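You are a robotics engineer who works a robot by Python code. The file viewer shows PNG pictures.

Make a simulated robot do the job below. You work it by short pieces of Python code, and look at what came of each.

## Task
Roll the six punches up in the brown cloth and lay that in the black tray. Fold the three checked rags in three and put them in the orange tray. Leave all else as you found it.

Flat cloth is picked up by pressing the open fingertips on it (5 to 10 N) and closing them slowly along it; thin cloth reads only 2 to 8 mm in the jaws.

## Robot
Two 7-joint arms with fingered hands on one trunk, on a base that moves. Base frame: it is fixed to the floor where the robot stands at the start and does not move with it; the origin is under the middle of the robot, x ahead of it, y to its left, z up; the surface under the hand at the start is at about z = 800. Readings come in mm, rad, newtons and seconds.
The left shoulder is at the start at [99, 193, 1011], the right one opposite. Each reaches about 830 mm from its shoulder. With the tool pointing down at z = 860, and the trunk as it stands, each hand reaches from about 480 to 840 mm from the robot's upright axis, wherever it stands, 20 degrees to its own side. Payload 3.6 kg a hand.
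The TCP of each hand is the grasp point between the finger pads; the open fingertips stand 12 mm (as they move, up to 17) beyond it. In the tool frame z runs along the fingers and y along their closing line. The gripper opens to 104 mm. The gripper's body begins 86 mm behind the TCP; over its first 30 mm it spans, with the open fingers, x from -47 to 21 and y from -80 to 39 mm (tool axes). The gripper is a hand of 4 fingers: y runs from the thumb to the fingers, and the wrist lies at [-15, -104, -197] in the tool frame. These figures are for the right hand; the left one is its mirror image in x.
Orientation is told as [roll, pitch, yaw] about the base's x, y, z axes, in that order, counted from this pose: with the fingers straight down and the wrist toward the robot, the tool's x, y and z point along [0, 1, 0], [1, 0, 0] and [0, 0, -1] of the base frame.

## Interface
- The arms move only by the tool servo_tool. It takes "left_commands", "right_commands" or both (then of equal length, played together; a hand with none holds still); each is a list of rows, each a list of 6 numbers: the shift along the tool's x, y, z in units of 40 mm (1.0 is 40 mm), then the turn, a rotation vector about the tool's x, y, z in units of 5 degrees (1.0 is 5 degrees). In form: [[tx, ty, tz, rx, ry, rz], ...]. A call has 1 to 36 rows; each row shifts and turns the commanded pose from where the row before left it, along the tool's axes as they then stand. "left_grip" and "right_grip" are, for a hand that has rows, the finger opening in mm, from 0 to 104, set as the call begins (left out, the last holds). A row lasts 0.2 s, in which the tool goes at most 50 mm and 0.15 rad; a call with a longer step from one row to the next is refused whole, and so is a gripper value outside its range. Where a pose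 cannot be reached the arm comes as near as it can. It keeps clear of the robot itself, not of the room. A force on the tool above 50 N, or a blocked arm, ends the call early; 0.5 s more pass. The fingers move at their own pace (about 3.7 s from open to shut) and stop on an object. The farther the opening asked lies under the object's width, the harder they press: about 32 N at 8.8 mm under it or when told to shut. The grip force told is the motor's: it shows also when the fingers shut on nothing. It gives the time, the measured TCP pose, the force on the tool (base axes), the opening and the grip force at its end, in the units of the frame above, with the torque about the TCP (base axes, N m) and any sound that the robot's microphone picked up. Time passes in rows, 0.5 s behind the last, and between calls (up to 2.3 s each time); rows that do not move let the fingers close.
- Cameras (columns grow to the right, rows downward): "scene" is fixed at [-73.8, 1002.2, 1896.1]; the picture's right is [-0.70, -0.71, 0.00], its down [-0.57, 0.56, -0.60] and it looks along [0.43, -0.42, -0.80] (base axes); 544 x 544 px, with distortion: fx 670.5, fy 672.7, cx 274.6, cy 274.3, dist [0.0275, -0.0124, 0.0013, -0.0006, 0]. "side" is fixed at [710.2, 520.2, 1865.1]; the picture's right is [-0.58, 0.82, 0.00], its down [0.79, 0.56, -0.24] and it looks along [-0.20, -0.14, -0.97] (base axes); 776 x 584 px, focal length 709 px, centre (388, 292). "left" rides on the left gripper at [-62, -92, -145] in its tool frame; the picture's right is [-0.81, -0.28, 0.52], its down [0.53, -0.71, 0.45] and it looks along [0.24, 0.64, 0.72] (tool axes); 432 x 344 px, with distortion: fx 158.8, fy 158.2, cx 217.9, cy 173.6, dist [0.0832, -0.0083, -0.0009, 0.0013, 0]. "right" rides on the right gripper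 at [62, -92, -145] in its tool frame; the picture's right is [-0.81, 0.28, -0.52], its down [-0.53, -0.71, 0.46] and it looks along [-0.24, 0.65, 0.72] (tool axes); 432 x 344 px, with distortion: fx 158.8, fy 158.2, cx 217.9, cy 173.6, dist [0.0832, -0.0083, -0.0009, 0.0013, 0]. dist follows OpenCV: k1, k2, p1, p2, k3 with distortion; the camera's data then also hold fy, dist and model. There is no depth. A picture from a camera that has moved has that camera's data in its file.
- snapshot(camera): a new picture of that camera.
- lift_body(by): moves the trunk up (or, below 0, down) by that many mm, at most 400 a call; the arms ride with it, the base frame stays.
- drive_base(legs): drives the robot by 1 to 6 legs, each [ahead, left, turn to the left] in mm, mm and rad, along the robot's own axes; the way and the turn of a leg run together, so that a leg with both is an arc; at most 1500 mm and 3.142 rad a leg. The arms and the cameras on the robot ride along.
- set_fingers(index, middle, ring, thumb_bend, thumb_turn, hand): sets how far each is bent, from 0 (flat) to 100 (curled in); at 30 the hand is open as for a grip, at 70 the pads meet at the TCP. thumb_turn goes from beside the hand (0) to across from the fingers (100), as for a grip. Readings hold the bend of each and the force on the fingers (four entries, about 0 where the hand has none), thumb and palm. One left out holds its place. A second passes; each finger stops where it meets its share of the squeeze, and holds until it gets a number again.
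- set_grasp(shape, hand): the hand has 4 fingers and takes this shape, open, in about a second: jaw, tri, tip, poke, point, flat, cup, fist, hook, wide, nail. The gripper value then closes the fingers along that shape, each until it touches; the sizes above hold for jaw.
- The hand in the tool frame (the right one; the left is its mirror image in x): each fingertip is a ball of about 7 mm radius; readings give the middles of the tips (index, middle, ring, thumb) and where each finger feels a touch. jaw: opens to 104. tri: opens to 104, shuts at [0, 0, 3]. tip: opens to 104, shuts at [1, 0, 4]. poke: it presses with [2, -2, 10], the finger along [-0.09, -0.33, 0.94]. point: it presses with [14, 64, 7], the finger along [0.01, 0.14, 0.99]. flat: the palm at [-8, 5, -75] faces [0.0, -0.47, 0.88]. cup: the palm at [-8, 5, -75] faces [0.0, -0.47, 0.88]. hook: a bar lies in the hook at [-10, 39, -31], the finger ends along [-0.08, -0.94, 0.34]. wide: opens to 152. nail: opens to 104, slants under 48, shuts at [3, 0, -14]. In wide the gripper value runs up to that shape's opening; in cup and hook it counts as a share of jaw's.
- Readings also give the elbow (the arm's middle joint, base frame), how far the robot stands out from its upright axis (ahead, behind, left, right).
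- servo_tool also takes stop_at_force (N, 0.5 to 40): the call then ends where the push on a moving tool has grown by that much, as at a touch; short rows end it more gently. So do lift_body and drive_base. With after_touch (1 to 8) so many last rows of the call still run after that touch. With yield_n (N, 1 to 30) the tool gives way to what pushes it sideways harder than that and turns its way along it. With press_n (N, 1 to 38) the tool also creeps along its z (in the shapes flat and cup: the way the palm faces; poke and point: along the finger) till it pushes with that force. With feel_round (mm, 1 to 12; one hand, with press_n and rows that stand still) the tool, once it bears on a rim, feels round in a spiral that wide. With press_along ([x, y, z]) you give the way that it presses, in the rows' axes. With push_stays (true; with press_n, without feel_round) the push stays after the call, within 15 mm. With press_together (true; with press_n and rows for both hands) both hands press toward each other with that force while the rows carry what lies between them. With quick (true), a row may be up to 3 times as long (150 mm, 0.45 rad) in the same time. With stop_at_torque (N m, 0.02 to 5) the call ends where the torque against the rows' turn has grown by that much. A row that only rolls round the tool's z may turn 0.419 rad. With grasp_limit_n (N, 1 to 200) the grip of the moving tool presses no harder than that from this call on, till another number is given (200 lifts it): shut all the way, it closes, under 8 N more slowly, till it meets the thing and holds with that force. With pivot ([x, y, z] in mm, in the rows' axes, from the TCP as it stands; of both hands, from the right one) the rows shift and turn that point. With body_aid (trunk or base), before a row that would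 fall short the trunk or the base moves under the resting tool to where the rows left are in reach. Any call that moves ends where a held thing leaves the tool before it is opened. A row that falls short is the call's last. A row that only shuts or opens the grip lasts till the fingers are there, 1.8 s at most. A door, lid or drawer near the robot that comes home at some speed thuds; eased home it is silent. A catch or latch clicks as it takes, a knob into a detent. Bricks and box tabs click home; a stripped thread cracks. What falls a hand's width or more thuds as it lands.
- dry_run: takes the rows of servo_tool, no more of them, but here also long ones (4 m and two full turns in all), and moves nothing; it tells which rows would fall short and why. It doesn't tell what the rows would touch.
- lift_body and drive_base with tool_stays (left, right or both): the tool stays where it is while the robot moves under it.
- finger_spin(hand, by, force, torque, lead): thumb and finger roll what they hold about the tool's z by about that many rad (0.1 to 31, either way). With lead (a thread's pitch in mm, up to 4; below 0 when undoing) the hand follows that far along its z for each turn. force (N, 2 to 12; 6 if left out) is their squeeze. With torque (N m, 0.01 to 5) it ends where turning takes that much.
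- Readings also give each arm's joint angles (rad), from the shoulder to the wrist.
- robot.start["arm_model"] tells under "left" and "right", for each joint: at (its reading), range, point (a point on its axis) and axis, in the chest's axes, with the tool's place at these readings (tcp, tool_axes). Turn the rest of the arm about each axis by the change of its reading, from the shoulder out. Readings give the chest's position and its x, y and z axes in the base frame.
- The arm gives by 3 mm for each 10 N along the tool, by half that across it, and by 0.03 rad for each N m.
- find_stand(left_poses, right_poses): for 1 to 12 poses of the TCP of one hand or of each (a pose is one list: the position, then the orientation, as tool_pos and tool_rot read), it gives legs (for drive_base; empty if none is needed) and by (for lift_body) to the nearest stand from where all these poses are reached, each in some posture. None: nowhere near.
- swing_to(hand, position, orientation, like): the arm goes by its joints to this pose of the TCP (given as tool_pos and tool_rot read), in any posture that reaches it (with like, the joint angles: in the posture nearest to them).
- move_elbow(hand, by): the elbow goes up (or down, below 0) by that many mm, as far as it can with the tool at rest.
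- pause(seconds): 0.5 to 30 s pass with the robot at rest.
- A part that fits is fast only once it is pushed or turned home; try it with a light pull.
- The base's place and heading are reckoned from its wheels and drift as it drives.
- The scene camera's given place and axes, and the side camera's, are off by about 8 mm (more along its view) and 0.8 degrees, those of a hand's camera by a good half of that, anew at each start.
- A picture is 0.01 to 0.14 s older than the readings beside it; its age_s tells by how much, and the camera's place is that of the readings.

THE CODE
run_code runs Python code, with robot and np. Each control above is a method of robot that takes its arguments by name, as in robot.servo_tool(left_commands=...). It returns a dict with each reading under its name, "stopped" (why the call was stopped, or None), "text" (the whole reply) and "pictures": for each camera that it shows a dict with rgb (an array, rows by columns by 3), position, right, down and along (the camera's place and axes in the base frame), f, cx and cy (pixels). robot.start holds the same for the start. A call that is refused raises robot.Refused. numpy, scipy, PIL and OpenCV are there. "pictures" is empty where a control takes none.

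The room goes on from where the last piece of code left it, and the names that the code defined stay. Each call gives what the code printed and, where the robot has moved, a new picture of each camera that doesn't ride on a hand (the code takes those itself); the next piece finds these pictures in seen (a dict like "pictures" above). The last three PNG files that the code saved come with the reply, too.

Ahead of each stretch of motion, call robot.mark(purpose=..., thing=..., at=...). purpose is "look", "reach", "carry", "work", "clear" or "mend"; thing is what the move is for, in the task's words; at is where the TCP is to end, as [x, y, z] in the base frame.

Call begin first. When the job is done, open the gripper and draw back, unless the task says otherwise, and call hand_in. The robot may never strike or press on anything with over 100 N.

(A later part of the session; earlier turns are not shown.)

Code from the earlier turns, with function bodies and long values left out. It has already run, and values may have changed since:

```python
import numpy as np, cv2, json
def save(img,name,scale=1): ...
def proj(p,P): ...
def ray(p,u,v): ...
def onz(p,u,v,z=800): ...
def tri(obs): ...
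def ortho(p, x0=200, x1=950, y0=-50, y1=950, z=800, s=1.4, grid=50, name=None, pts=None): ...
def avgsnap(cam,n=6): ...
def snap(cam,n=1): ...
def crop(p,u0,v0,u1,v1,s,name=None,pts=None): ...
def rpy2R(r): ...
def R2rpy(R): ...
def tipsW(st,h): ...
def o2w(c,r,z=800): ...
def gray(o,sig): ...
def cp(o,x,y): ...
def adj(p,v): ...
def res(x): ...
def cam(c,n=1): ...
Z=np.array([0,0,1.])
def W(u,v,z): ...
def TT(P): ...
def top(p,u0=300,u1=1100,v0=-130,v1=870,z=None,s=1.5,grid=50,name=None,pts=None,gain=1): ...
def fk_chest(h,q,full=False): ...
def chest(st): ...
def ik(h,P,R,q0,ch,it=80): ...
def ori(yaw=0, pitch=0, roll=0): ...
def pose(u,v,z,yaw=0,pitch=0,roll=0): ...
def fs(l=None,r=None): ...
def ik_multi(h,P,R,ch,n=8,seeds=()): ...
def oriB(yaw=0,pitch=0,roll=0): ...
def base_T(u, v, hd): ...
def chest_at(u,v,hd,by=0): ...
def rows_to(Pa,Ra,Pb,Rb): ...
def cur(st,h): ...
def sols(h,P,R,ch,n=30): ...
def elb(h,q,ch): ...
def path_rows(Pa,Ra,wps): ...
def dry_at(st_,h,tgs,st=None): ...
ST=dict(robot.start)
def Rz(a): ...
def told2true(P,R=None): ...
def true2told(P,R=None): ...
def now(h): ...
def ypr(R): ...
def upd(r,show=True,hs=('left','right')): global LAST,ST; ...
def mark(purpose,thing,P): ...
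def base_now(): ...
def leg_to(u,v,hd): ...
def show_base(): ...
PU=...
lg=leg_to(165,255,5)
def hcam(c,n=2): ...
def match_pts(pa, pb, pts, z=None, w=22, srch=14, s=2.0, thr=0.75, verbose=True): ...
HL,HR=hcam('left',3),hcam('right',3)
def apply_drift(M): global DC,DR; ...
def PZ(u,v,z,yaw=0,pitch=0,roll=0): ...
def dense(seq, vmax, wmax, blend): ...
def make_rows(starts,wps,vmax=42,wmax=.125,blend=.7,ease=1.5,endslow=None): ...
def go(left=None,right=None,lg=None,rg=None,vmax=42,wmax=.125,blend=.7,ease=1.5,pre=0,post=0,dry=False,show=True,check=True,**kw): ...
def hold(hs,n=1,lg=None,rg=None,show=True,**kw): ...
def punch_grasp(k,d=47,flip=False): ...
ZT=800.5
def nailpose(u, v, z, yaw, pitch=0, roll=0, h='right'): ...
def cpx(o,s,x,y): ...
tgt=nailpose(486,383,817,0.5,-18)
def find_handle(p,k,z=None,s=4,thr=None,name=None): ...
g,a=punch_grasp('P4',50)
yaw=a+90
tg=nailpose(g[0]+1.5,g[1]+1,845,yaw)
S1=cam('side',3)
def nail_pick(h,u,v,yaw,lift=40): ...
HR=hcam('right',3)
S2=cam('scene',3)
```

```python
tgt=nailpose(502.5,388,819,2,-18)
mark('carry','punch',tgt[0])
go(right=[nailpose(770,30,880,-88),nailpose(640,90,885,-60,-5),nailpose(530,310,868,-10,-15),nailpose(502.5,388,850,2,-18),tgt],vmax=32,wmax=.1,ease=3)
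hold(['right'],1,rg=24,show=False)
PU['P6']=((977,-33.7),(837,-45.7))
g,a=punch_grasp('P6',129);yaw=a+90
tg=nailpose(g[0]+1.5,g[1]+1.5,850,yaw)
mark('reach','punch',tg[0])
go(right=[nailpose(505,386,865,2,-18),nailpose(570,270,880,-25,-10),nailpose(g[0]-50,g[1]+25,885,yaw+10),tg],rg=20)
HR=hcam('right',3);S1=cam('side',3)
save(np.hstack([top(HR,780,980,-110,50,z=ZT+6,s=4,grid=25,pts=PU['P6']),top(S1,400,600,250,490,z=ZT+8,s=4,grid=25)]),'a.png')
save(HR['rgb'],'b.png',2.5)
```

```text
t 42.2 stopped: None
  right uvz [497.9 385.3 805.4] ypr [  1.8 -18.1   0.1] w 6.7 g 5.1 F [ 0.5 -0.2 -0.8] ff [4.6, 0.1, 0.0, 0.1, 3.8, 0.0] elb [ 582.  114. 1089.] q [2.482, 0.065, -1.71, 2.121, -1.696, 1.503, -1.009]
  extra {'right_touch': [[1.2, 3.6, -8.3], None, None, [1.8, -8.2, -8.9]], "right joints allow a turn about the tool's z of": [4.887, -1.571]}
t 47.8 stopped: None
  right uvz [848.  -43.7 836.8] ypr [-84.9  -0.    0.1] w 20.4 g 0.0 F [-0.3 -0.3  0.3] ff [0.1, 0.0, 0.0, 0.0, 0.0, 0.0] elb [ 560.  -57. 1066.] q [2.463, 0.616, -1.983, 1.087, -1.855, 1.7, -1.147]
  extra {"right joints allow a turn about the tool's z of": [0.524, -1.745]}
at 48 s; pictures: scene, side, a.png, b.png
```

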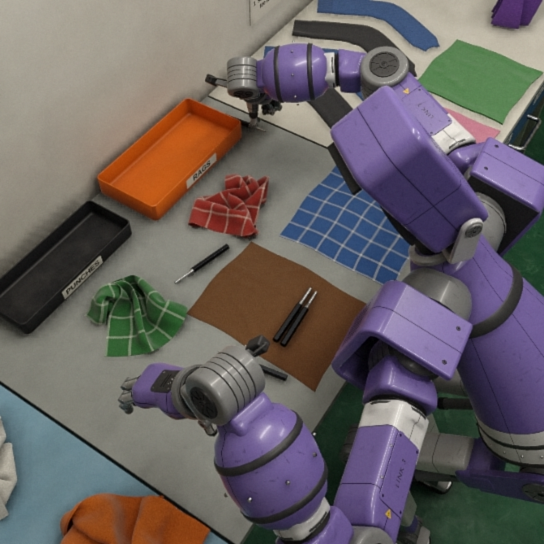

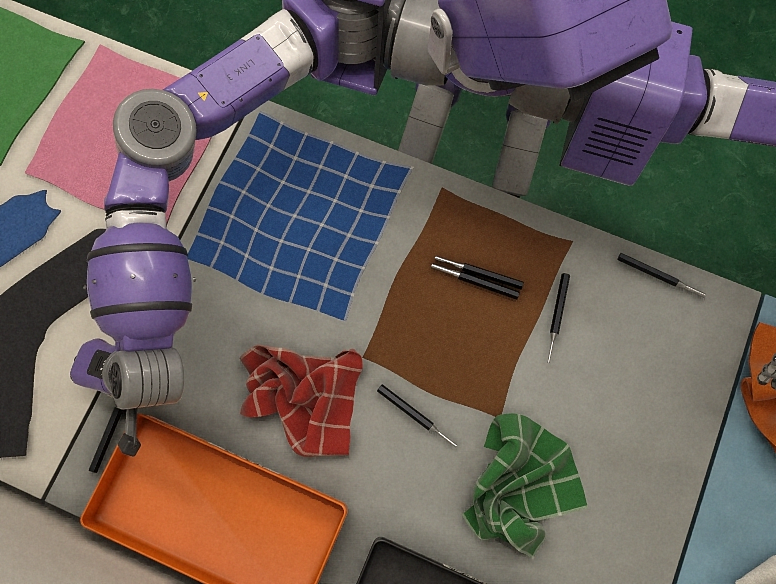

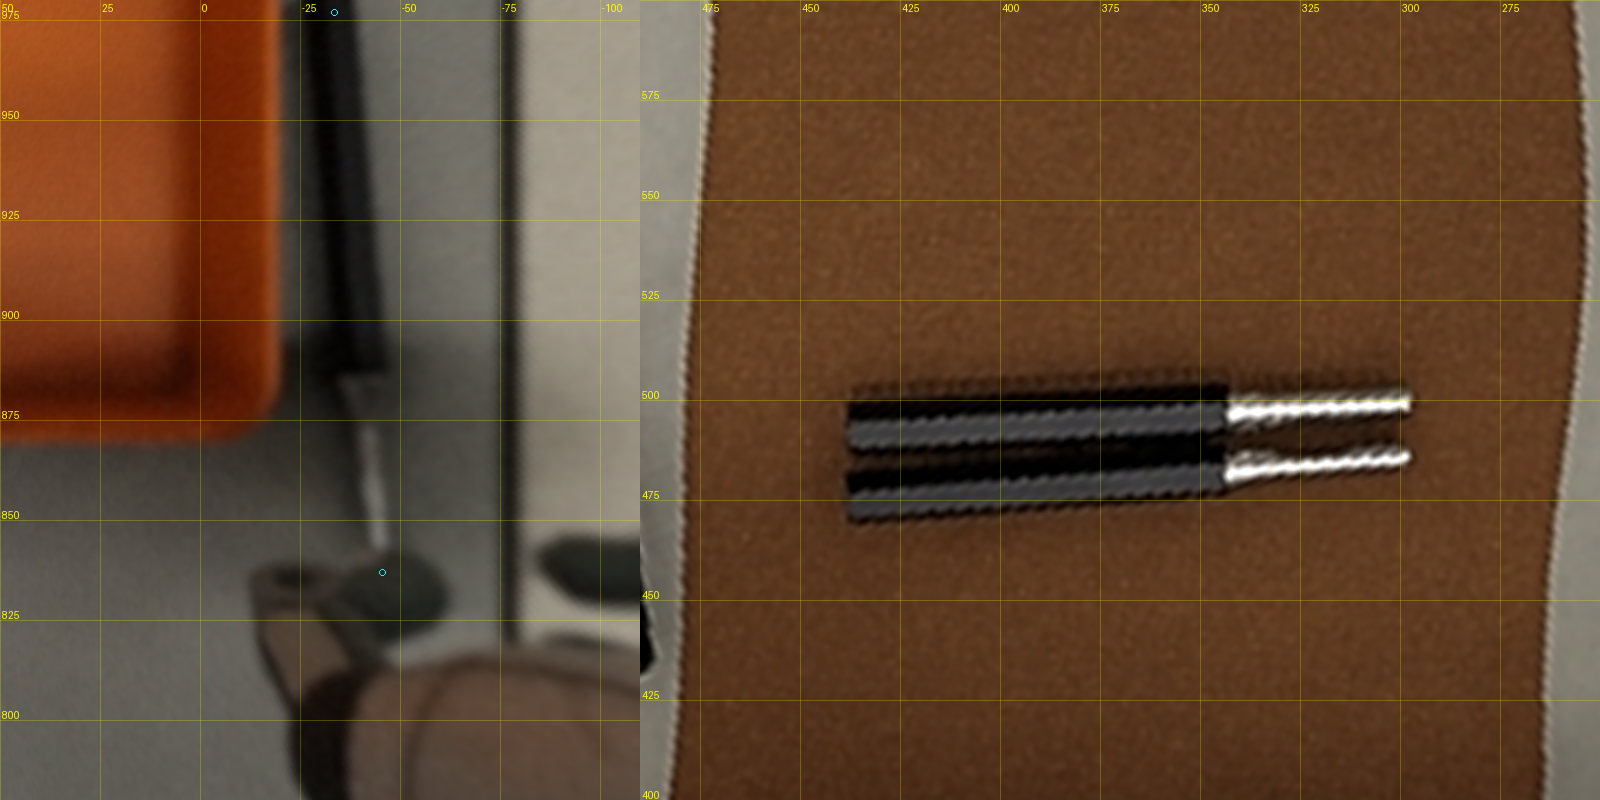

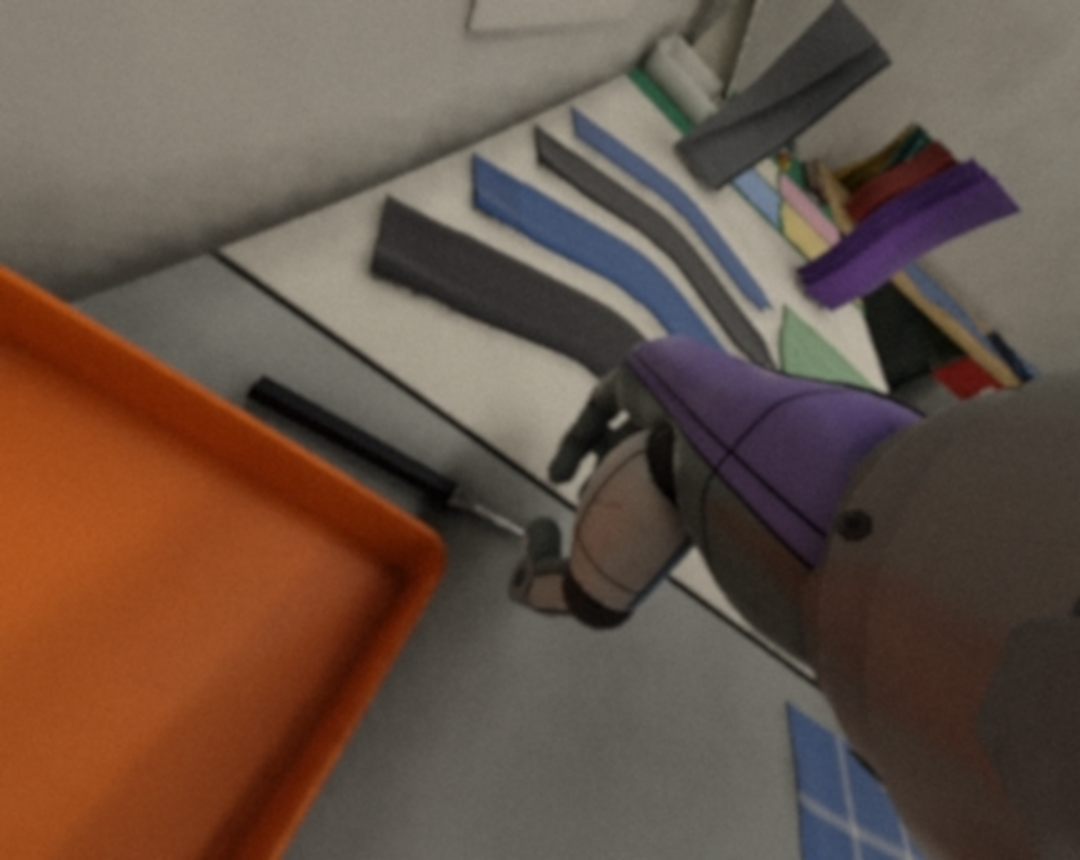

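```python
yaw=-85.
mark('reach','punch',nailpose(850,-44.2,808,yaw)[0])
go(right=[nailpose(850,-44.2,811.5,yaw)],vmax=20,show=False)
hold(['right'],5,press_n=3)
hold(['right'],4,grasp_limit_n=5,press_n=3,rg=0)
print(ST['right_fingertips'])
```

```text
t 50.3 stopped: None
  right uvz [847.2 -44.6 793.4] ypr [-84.9  -0.    0.2] w 20.6 g 0.1 F [ 0.2 -0.8  3.5] ff [2.8, 0.0, 0.0, 0.0, 0.8, 0.0] elb [ 563.  -55. 1049.] q [2.398, 0.613, -2.023, 1.093, -1.859, 1.623, -1.091]
  extra {'left_mean force': [0.11, -0.33, 0.14], 'right_mean force': [-0.22, -0.56, 1.17], 'right_touch': [[6.8, 15.2, -6.8], None, None, [3.1, -18.7, -6.7]], "right joints allow a turn about the tool's z of": [0.524, -1.745]}
t 52.5 stopped: None
  right uvz [847.3 -45.  794.1] ypr [-84.9   0.1   0.2] w 0.6 g 5.8 F [-1.3 -1.2  2.7] ff [6.3, 0.1, 0.1, 0.0, 3.7, 0.1] elb [ 563.  -55. 1049.] q [2.4, 0.613, -2.021, 1.091, -1.859, 1.623, -1.094]
  extra {'left_mean force': [0.19, -0.35, 0.12], 'right_mean force': [-0.68, -1.48, 2.79], 'right_touch': [[5.7, 3.6, -11.3], None, None, [2.6, -3.8, -13.4]], "right joints allow a turn about the tool's z of": [0.524, -1.745]}
[[4.8, 5.2, -13.1], [-7.6, -3.1, -55.3], [-24.6, -5.5, -63.4], [2.8, -9.8, -15.0]]
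at 53 s; pictures: scene, side
```

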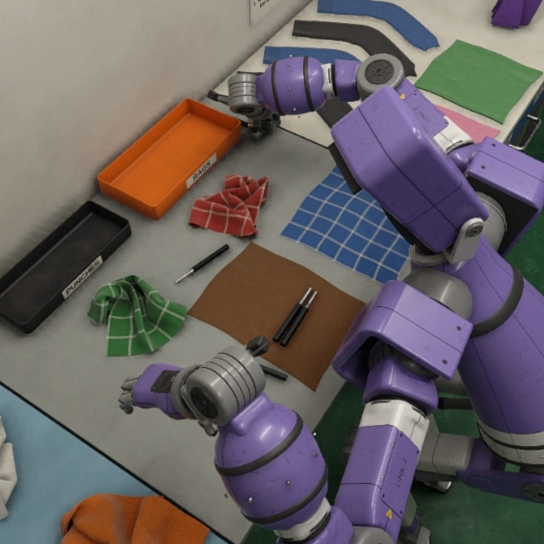

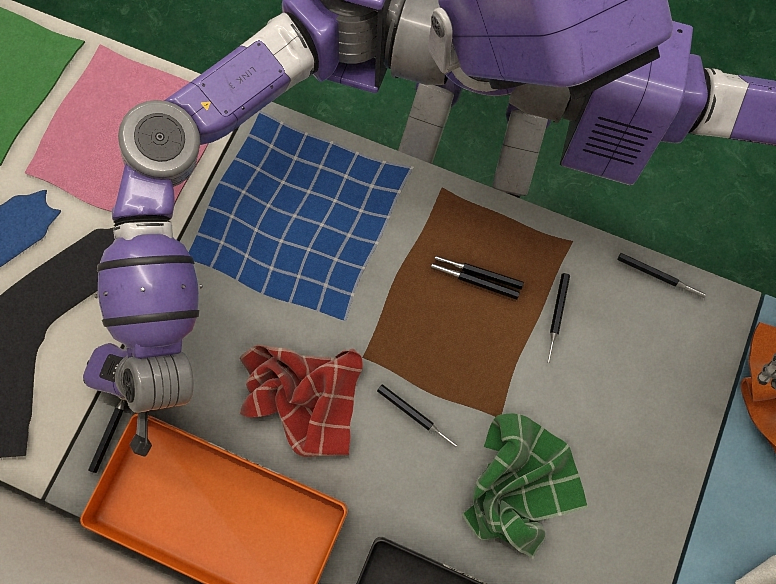

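```python
P,R=now('right');e=W(np.cos(np.radians(185)),np.sin(np.radians(185)),0)
mark('work','punch',P+e*95)
go(right=[(P+e*5+Z*1.5,R),(P+e*95+Z*1.5,R)],vmax=14,blend=.3)
HR=hcam('right',3);S1=cam('side',3)
save(np.hstack([top(HR,700,980,-110,50,z=ZT+6,s=3,grid=25,pts=PU['P6']),top(S1,700,980,-110,50,z=ZT+6,s=3,grid=25)]),'a.png')
```

```text
t 54.8 stopped: None
  right uvz [752.9 -52.3 794.3] ypr [-84.9  -0.    0.1] w 0.2 g 4.8 F [ 0.6 -0.2  0.4] ff [3.9, 0.0, 0.0, 0.1, 3.8, 0.1] elb [ 512. -130. 1060.] q [2.498, 0.895, -2.035, 1.656, -1.899, 1.747, -0.84]
  extra {'right_touch': [[5.0, 0.0, -12.3], None, None, [3.1, -4.0, -13.8]], "right joints allow a turn about the tool's z of": [4.189, -1.745]}
at 55 s; pictures: scene, side, a.png
```

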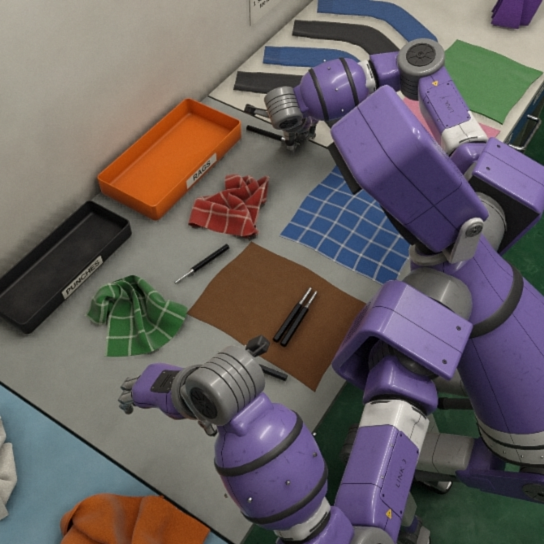

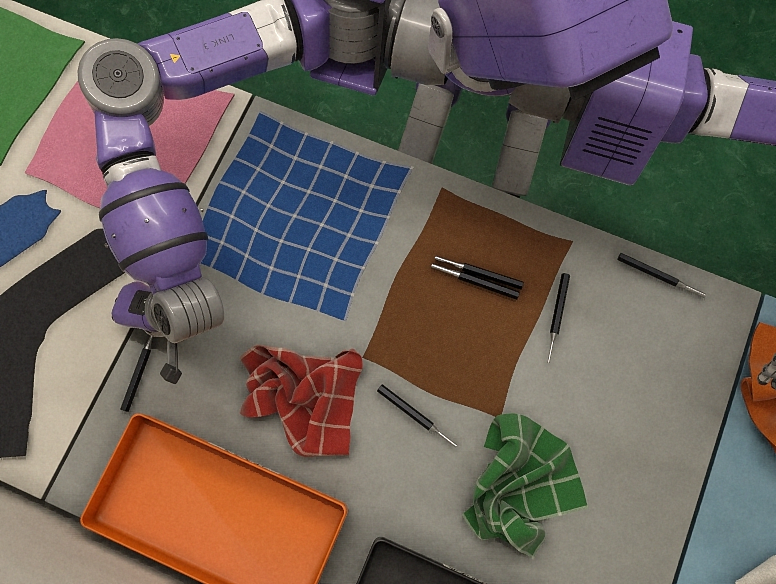

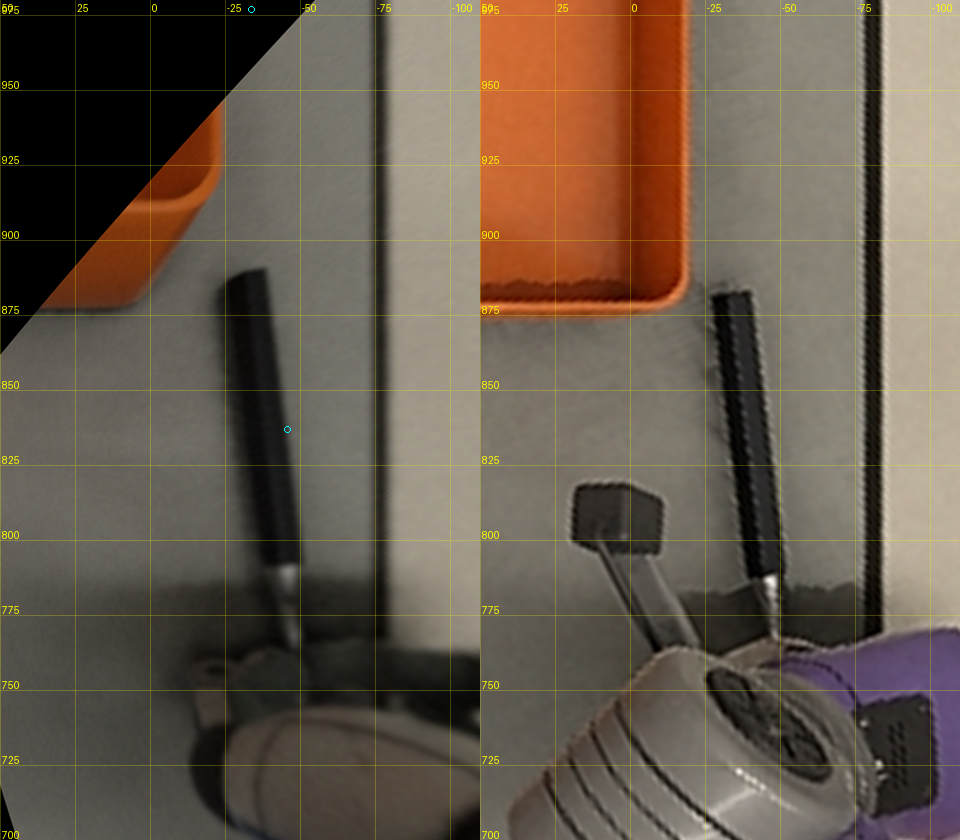

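```python
yaw=-83.
hold(['right'],1,rg=25,show=False)
mark('reach','punch',nailpose(834.7,-38.2,808,yaw)[0])
go(right=[nailpose(765,-47.5,815,-84),nailpose(834.7,-38.2,813,yaw)],vmax=25,show=False)
hold(['right'],5,press_n=3)
hold(['right'],4,grasp_limit_n=5,press_n=3,rg=0)
P,R=now('right');mark('carry','punch',W(515,385,805))
if ST['right_gripper_width']>5: go(right=[(P+Z*40,R)],vmax=8,ease=0)
HR=hcam('right',3);S2=cam('scene',3)
save(np.hstack([crop(HR,110,130,300,300,4),crop(S2,225,80,310,165,8)]),'a.png')
```

```text
t 59.1 stopped: None
  right uvz [832.1 -39.7 793.7] ypr [-83.2   0.3   0. ] w 24.8 g 0.0 F [-0.3 -0.9  3.1] ff [3.0, 0.0, 0.0, 0.0, 0.1, 0.1] elb [ 556.  -70. 1050.] q [2.407, 0.667, -1.997, 1.22, -1.894, 1.655, -1.052]
  extra {'left_mean force': [0.03, -0.28, 0.13], 'right_mean force': [-0.14, -0.41, 0.59], 'right_touch': [[6.5, 14.5, -6.7], None, None, None], "right joints allow a turn about the tool's z of": [0.698, -1.745]}
t 61.1 stopped: None
  right uvz [832.1 -40.  793.5] ypr [-83.2   0.3   0. ] w 10.5 g 4.6 F [-0.5 -1.4  3.5] ff [6.7, 0.0, 0.2, 0.0, 3.6, 0.0] elb [ 556.  -70. 1050.] q [2.407, 0.667, -1.997, 1.22, -1.894, 1.655, -1.052]
  extra {'left_mean force': [0.03, -0.3, 0.14], 'right_mean force': [0.28, -1.21, 3.01], 'right_touch': [[4.7, 10.0, -11.9], None, None, [3.3, -8.7, -13.3]], "right joints allow a turn about the tool's z of": [0.698, -1.745]}
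t 62.5 stopped: None
  right uvz [832.4 -39.2 832.2] ypr [-83.2   0.2  -0.1] w 8.0 g 5.5 F [-0.2 -0.2 -1.2] ff [4.4, 0.0, 0.0, 0.0, 3.9, 0.0] elb [ 553.  -71. 1067.] q [2.471, 0.67, -1.977, 1.22, -1.874, 1.716, -1.098]
  extra {'right_touch': [[0.6, 5.1, -9.2], None, None, [0.8, -7.8, -10.2]], "right joints allow a turn about the tool's z of": [0.698, -1.745]}
at 63 s; pictures: scene, side, a.png
```

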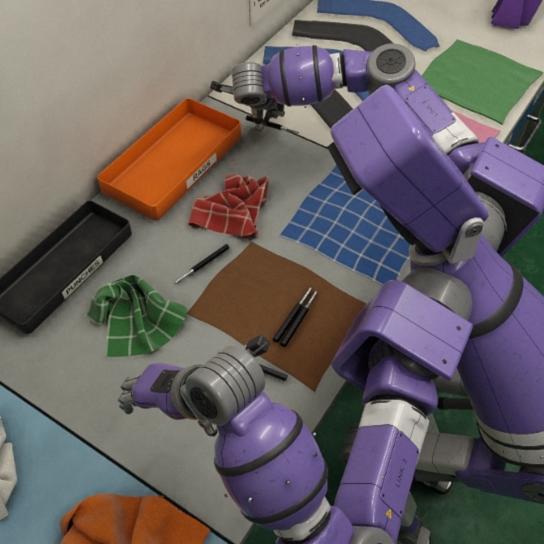

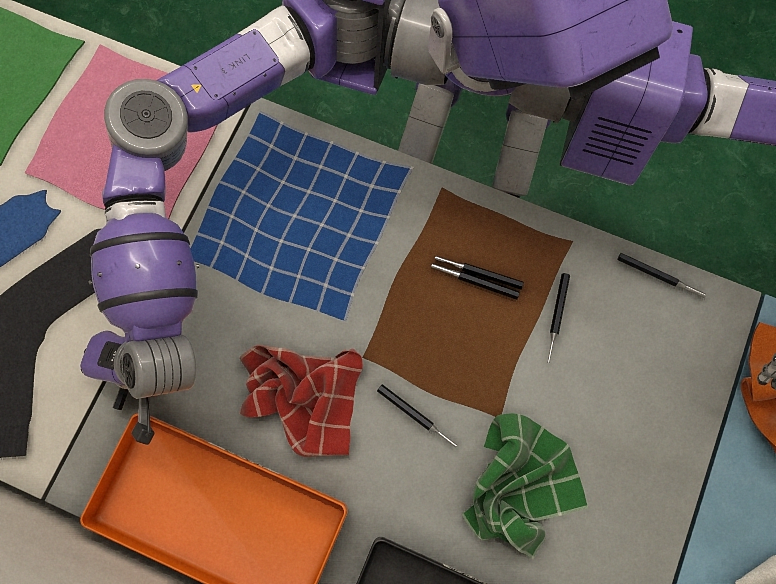

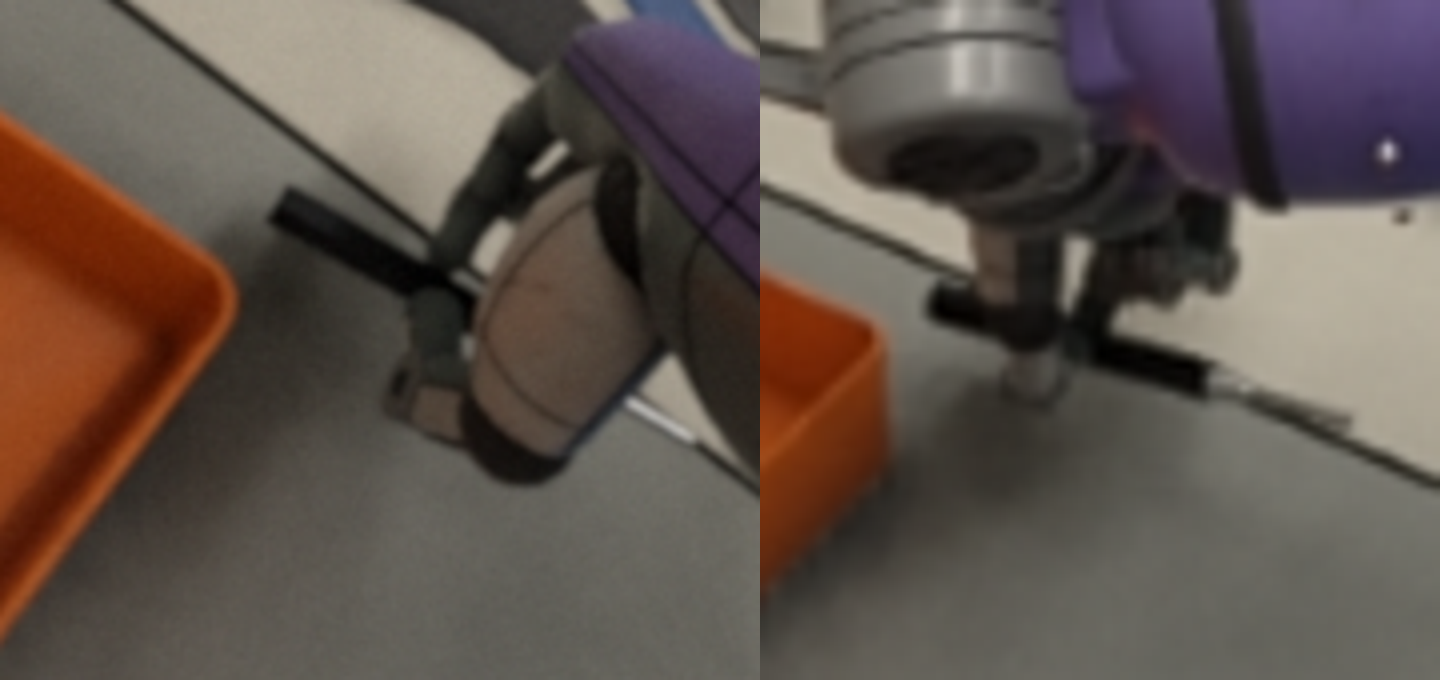

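```python
tgt=nailpose(518.5,387,819,2,-18)
mark('carry','punch',tgt[0])
go(right=[nailpose(780,-30,875,-83),nailpose(640,70,885,-60,-5),nailpose(545,305,868,-10,-15),nailpose(518.5,387,850,2,-18),tgt],vmax=32,wmax=.1,ease=3)
hold(['right'],1,rg=24,show=False)
PU['P3']=((704.5,298),(737.5,434.5))
g,a=punch_grasp('P3',51);yaw=a-90
tg=nailpose(g[0]+1,g[1],845,yaw)
mark('reach','punch',tg[0])
go(right=[nailpose(522,386,860,2,-18),nailpose(g[0]-30,g[1]+5,865,yaw+2,-2),tg],rg=25)
HR=hcam('right',3);S1=cam('side',3)
save(np.hstack([top(HR,630,830,270,470,z=ZT+6,s=4,grid=25,pts=PU['P3']),top(S1,400,600,270,470,z=ZT+8,s=4,grid=25)]),'a.png')
```

```text
t 67.5 stopped: None
  right uvz [514.  384.1 805.4] ypr [  1.9 -18.    0.2] w 6.3 g 4.9 F [ 0.5 -0.  -0.7] ff [4.2, 0.0, 0.0, 0.1, 3.9, 0.0] elb [ 584.  105. 1083.] q [2.456, 0.094, -1.71, 2.093, -1.721, 1.508, -1.066]
  extra {'right_touch': [[-0.2, 5.1, -7.7], None, None, [0.0, -6.8, -9.1]], "right joints allow a turn about the tool's z of": [4.887, -1.396]}
t 71.0 stopped: None
  right uvz [718.3 345.4 830.7] ypr [-13.1  -0.   -0.2] w 24.4 g 0.1 F [-0.  -0.2  0.1] ff [0.1, 0.0, 0.0, 0.1, 0.0, 0.0] elb [ 583.   74. 1093.] q [2.501, 0.188, -1.847, 1.724, -1.951, 1.501, -1.244]
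  extra {"right joints allow a turn about the tool's z of": [1.571, -1.396]}
at 71 s; pictures: scene, side, a.png
```

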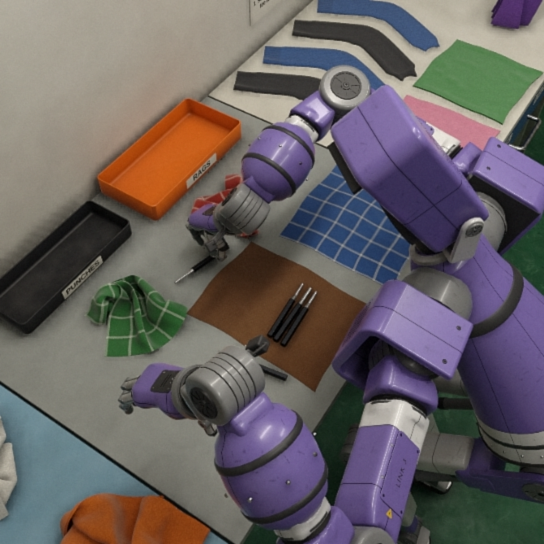

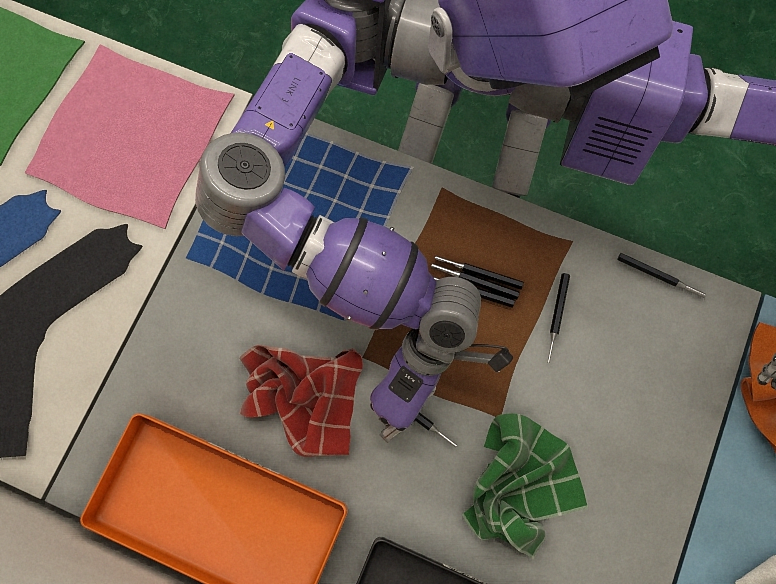

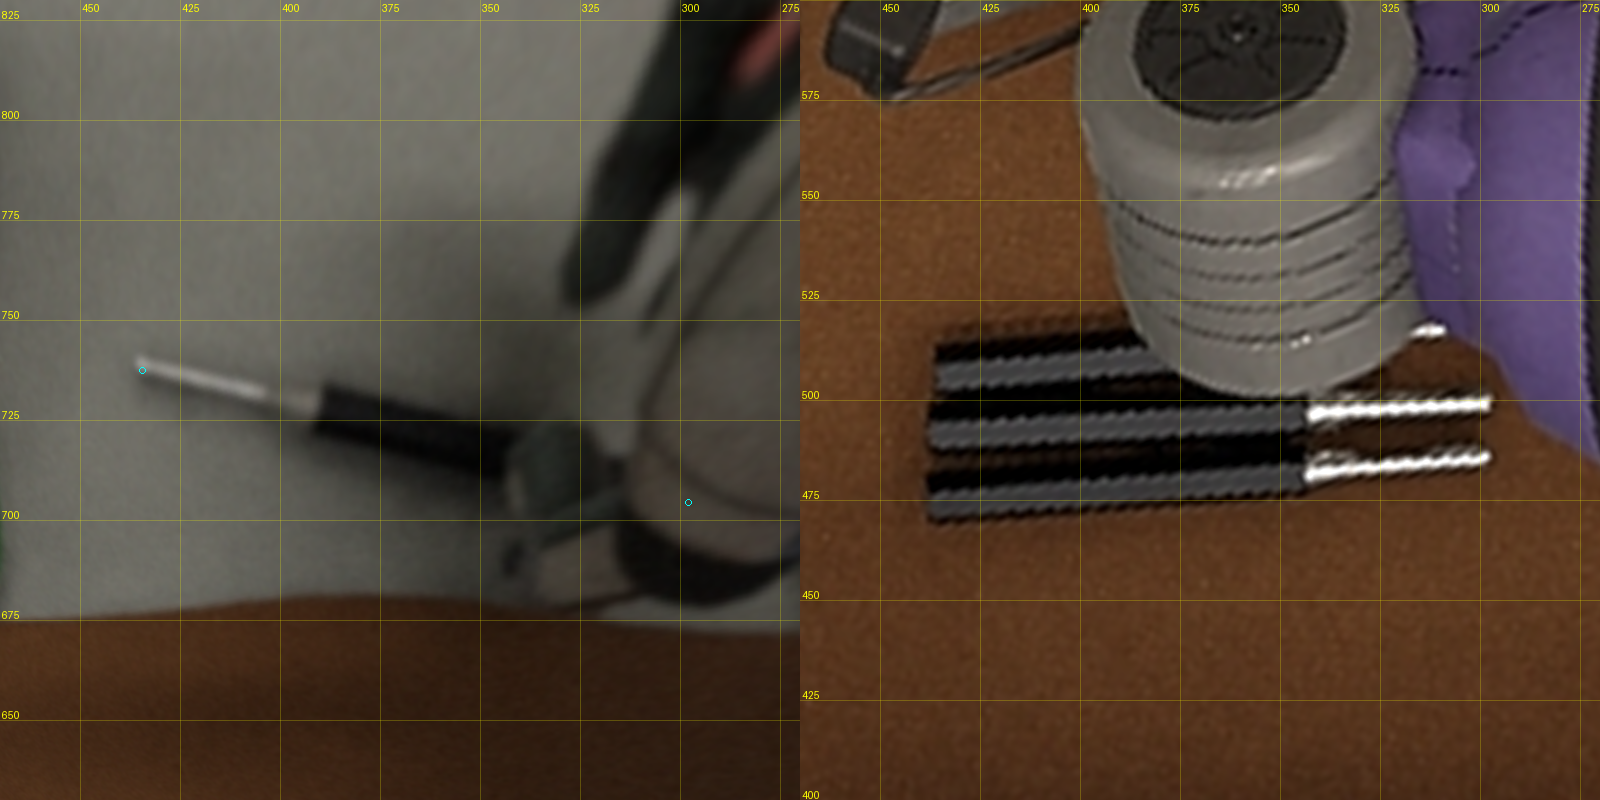

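```python
ok=nail_pick('right',717.5,347.8,-13.6)
if ok:
    tgt=nailpose(495.5,355,829,2.5,-18)
    mark('carry','punch',tgt[0])
    go(right=[nailpose(690,349,866,-12,-2),nailpose(497,355,866,2.5,-18),tgt],vmax=28,wmax=.1,ease=3)
    HR=hcam('right',3);S2=cam('scene',3)
    save(np.hstack([crop(HR,110,130,300,300,4),crop(S2,250,270,335,355,8)]),'a.png')
```

```text
t 73.5 stopped: None
  right uvz [717.  345.6 793.8] ypr [-13.6   0.1  -0.1] w 24.8 g 0.1 F [ 0.6 -0.9  2.7] ff [2.4, 0.0, 0.0, 0.0, 0.0, 0.0] elb [ 588.   79. 1073.] q [2.438, 0.173, -1.892, 1.724, -2.019, 1.477, -1.185]
  extra {'left_mean force': [-0.1, -0.13, 0.26], 'right_mean force': [0.25, -0.44, 1.31], 'right_touch': [[5.8, 15.8, -7.1], None, None, None], "right joints allow a turn about the tool's z of": [1.571, -1.396]}
t 75.4 stopped: None
  right uvz [716.4 345.9 793.4] ypr [-13.5   0.1  -0.1] w 10.5 g 5.0 F [ 0.5 -0.4  3.2] ff [6.2, 0.0, 0.0, 0.1, 3.9, 0.0] elb [ 588.   79. 1073.] q [2.438, 0.171, -1.892, 1.724, -2.019, 1.475, -1.185]
  extra {'left_mean force': [-0.09, -0.11, 0.24], 'right_mean force': [0.74, -0.36, 2.48], 'right_touch': [[4.0, 8.8, -11.3], None, None, [2.9, -7.7, -13.4]], "right joints allow a turn about the tool's z of": [1.571, -1.396]}
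t 76.8 stopped: None
  right uvz [716.9 345.7 831.8] ypr [-13.6  -0.   -0.2] w 8.2 g 5.0 F [-0.1 -0.3 -1.1] ff [3.8, 0.0, 0.1, 0.1, 3.9, 0.0] elb [ 583.   75. 1093.] q [2.499, 0.185, -1.84, 1.724, -1.951, 1.515, -1.237]
  extra {'right_touch': [[1.4, 4.9, -8.3], None, None, [5.0, -7.6, -8.8]], "right joints allow a turn about the tool's z of": [1.571, -1.396]}
t 79.7 stopped: None
  right uvz [491.  353.5 815.1] ypr [  2.5 -18.1   0.4] w 8.2 g 5.3 F [ 0.5 -0.  -0.5] ff [4.1, 0.0, 0.1, 0.1, 3.8, 0.0] elb [ 584.   83. 1090.] q [2.473, 0.164, -1.682, 2.244, -1.702, 1.532, -0.997]
  extra {'right_touch': [[0.9, 4.4, -8.8], None, None, [2.7, -7.1, -8.8]], "right joints allow a turn about the tool's z of": [4.887, -1.396]}
at 80 s; pictures: scene, side, a.png
```

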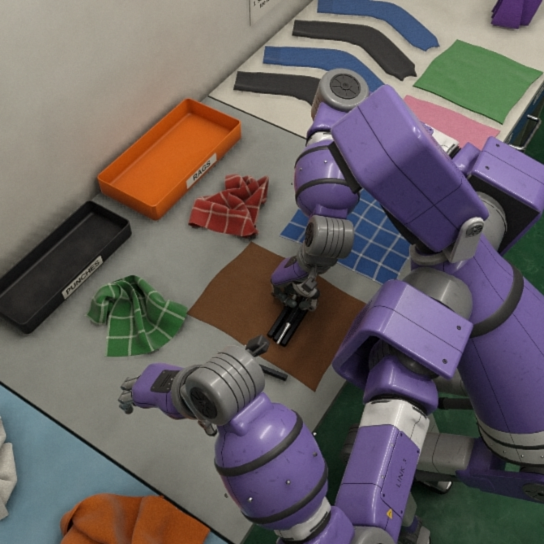

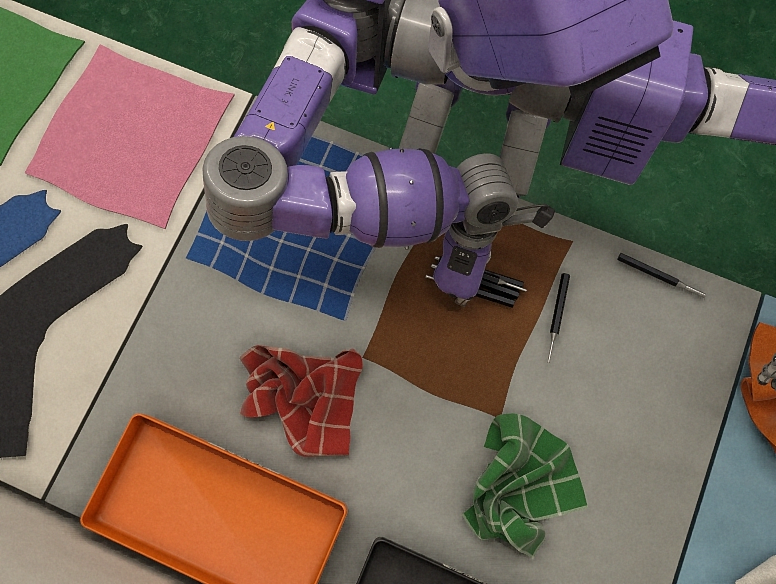

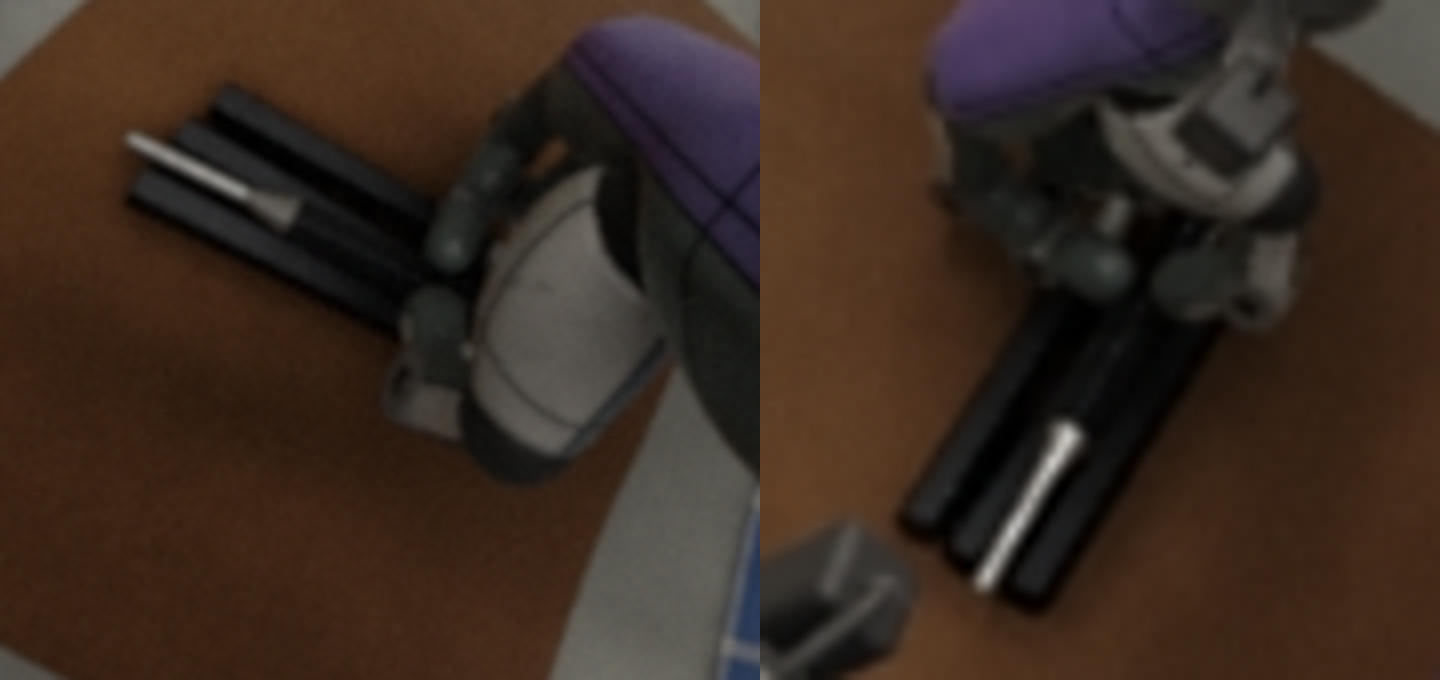

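```python
mark('clear','punch',W(560,110,870))
hold(['right'],1,rg=24,show=False)
go(right=[nailpose(500,352,872,2.5,-16),PZ(560,110,870,12,0)],rg=40)
mark('reach','punch',W(482,501,800))
upd(robot.lift_body(by=180),show=False);show_base()
lg=leg_to(55,400,0);print(lg)
upd(robot.drive_base(legs=[lg]));show_base();print(ST['stands out'])
HL,HR=hcam('left',3),hcam('right',3);S1=cam('side',3)
save(np.vstack([top(HL,330,900,-130,870,s=1.3),top(HR,330,900,-130,870,s=1.3)]),'a.png')
top(S1,350,700,230,740,z=ZT+8,s=3,grid=25,name='b.png');
```

```text
{'right hand would fall short': 'row 5, 6, 7, 8, 9 (row 5: joint 4 at its end (1 is at the shoulder); short by 23.0 mm and 0.035 rad; the last pose is in reach with the trunk moved by -150.0 mm; with body_aid the robot looks for a place from which the rows are in reach)'}
Traceback (most recent call last):
  File "code30", line 4, in <module>
    go(right=[nailpose(500,352,872,2.5,-16),PZ(560,110,870,12,0)],rg=40)
    ~~^^^^^^^^^^^^^^^^^^^^^^^^^^^^^^^^^^^^^^^^^^^^^^^^^^^^^^^^^^^^^^^^^^
  File "code14", line 47, in go
    if bad: print(bad);raise RuntimeError('falls short')
                       ^^^^^^^^^^^^^^^^^^^^^^^^^^^^^^^^^
RuntimeError: falls short
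at 81 s; pictures: scene, side
```

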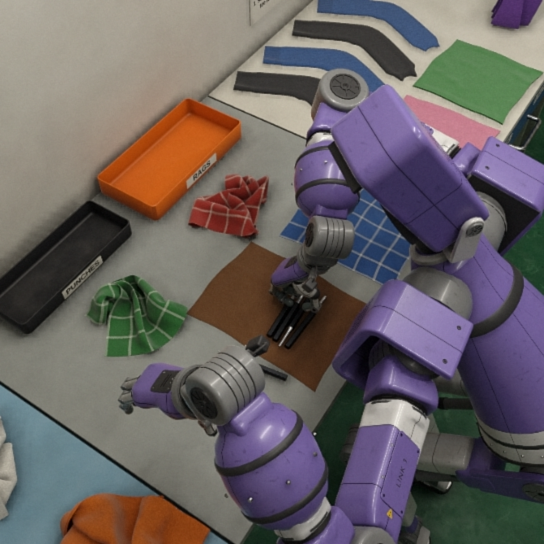

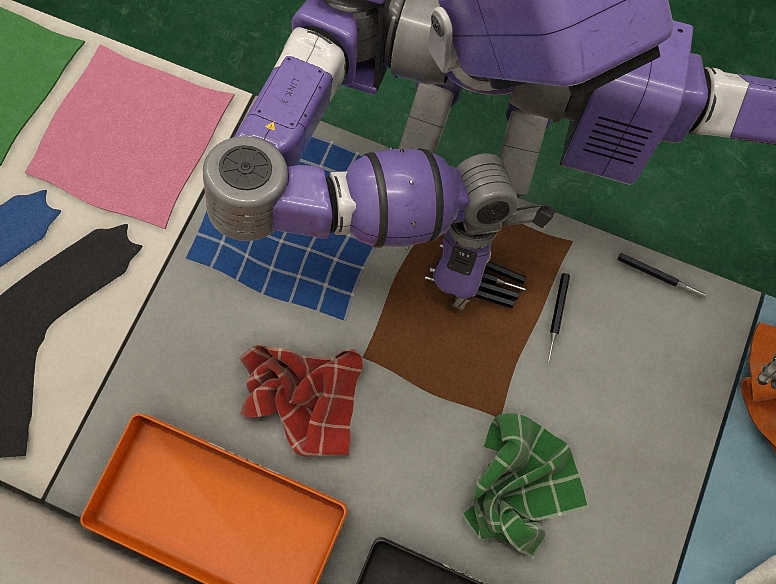

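```python
mark('clear','punch',W(620,130,860))
go(right=[nailpose(502,352,872,2.5,-17),PZ(620,130,860,8,-8)],rg=40)
mark('reach','punch',W(482,501,800))
upd(robot.lift_body(by=180),show=False);show_base()
lg=leg_to(55,400,0);print(lg)
upd(robot.drive_base(legs=[lg]));show_base();print(ST['stands out'])
HL,HR=hcam('left',3),hcam('right',3);S1=cam('side',3)
save(np.vstack([top(HL,330,900,-130,870,s=1.3),top(HR,330,900,-130,870,s=1.3)]),'a.png')
top(S1,350,700,230,740,z=ZT+8,s=3,grid=25,name='b.png');
```

```text
t 83.2 stopped: None
  right uvz [620.2 129.1 860.1] ypr [ 7.9 -8.2  0. ] w 40.7 g 0.0 F [ 0.1 -0.3  0.2] ff [0.1, 0.0, 0.1, 0.1, 0.0, 0.0] elb [ 466. -173. 1060.] q [2.513, 1.107, -1.676, 2.393, -1.843, 1.426, -1.866]
  extra {"right joints allow a turn about the tool's z of": [5.236, -0.698]}
base [166.5 258.6   0. ] 5.59 chest [ 211.3  261.8 1198.5] pitch 26.3 [-422.0, 114.0]
[-104.54496858774773, 146.70323987259744, -0.09761300201952255]
t 88.5 stopped: None
  left uvz [ 411.6  830.9 1201.6] ypr [ 0.1  0.2 -0. ] w 103.7 g 0.1 F [-0.5 -0.3  0.1] ff [0.0, 0.1, 0.0, 0.0, 0.1, 0.1] elb [ 126.  904. 1180.] q [0.161, 1.463, 1.169, 1.977, 1.599, -1.796, 0.314]
  right uvz [ 493.7  227.3 1040.6] ypr [ 2.2 -7.9  0. ] w 40.7 g 0.0 F [ 0.2 -0.   0.3] ff [0.0, 0.1, 0.0, 0.0, 0.1, 0.0] elb [ 305.  -44. 1167.] q [1.843, 1.011, -1.126, 2.274, -1.936, 1.653, -2.011]
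base [ 51.1 401.1   0. ] 0.04 chest [  99.9  399.  1198.5] pitch 26.3 [-422.0, 114.0]
[510.0, 260.0, 570.0, 510.0]
at 89 s; pictures: scene, side, a.png, b.png
```

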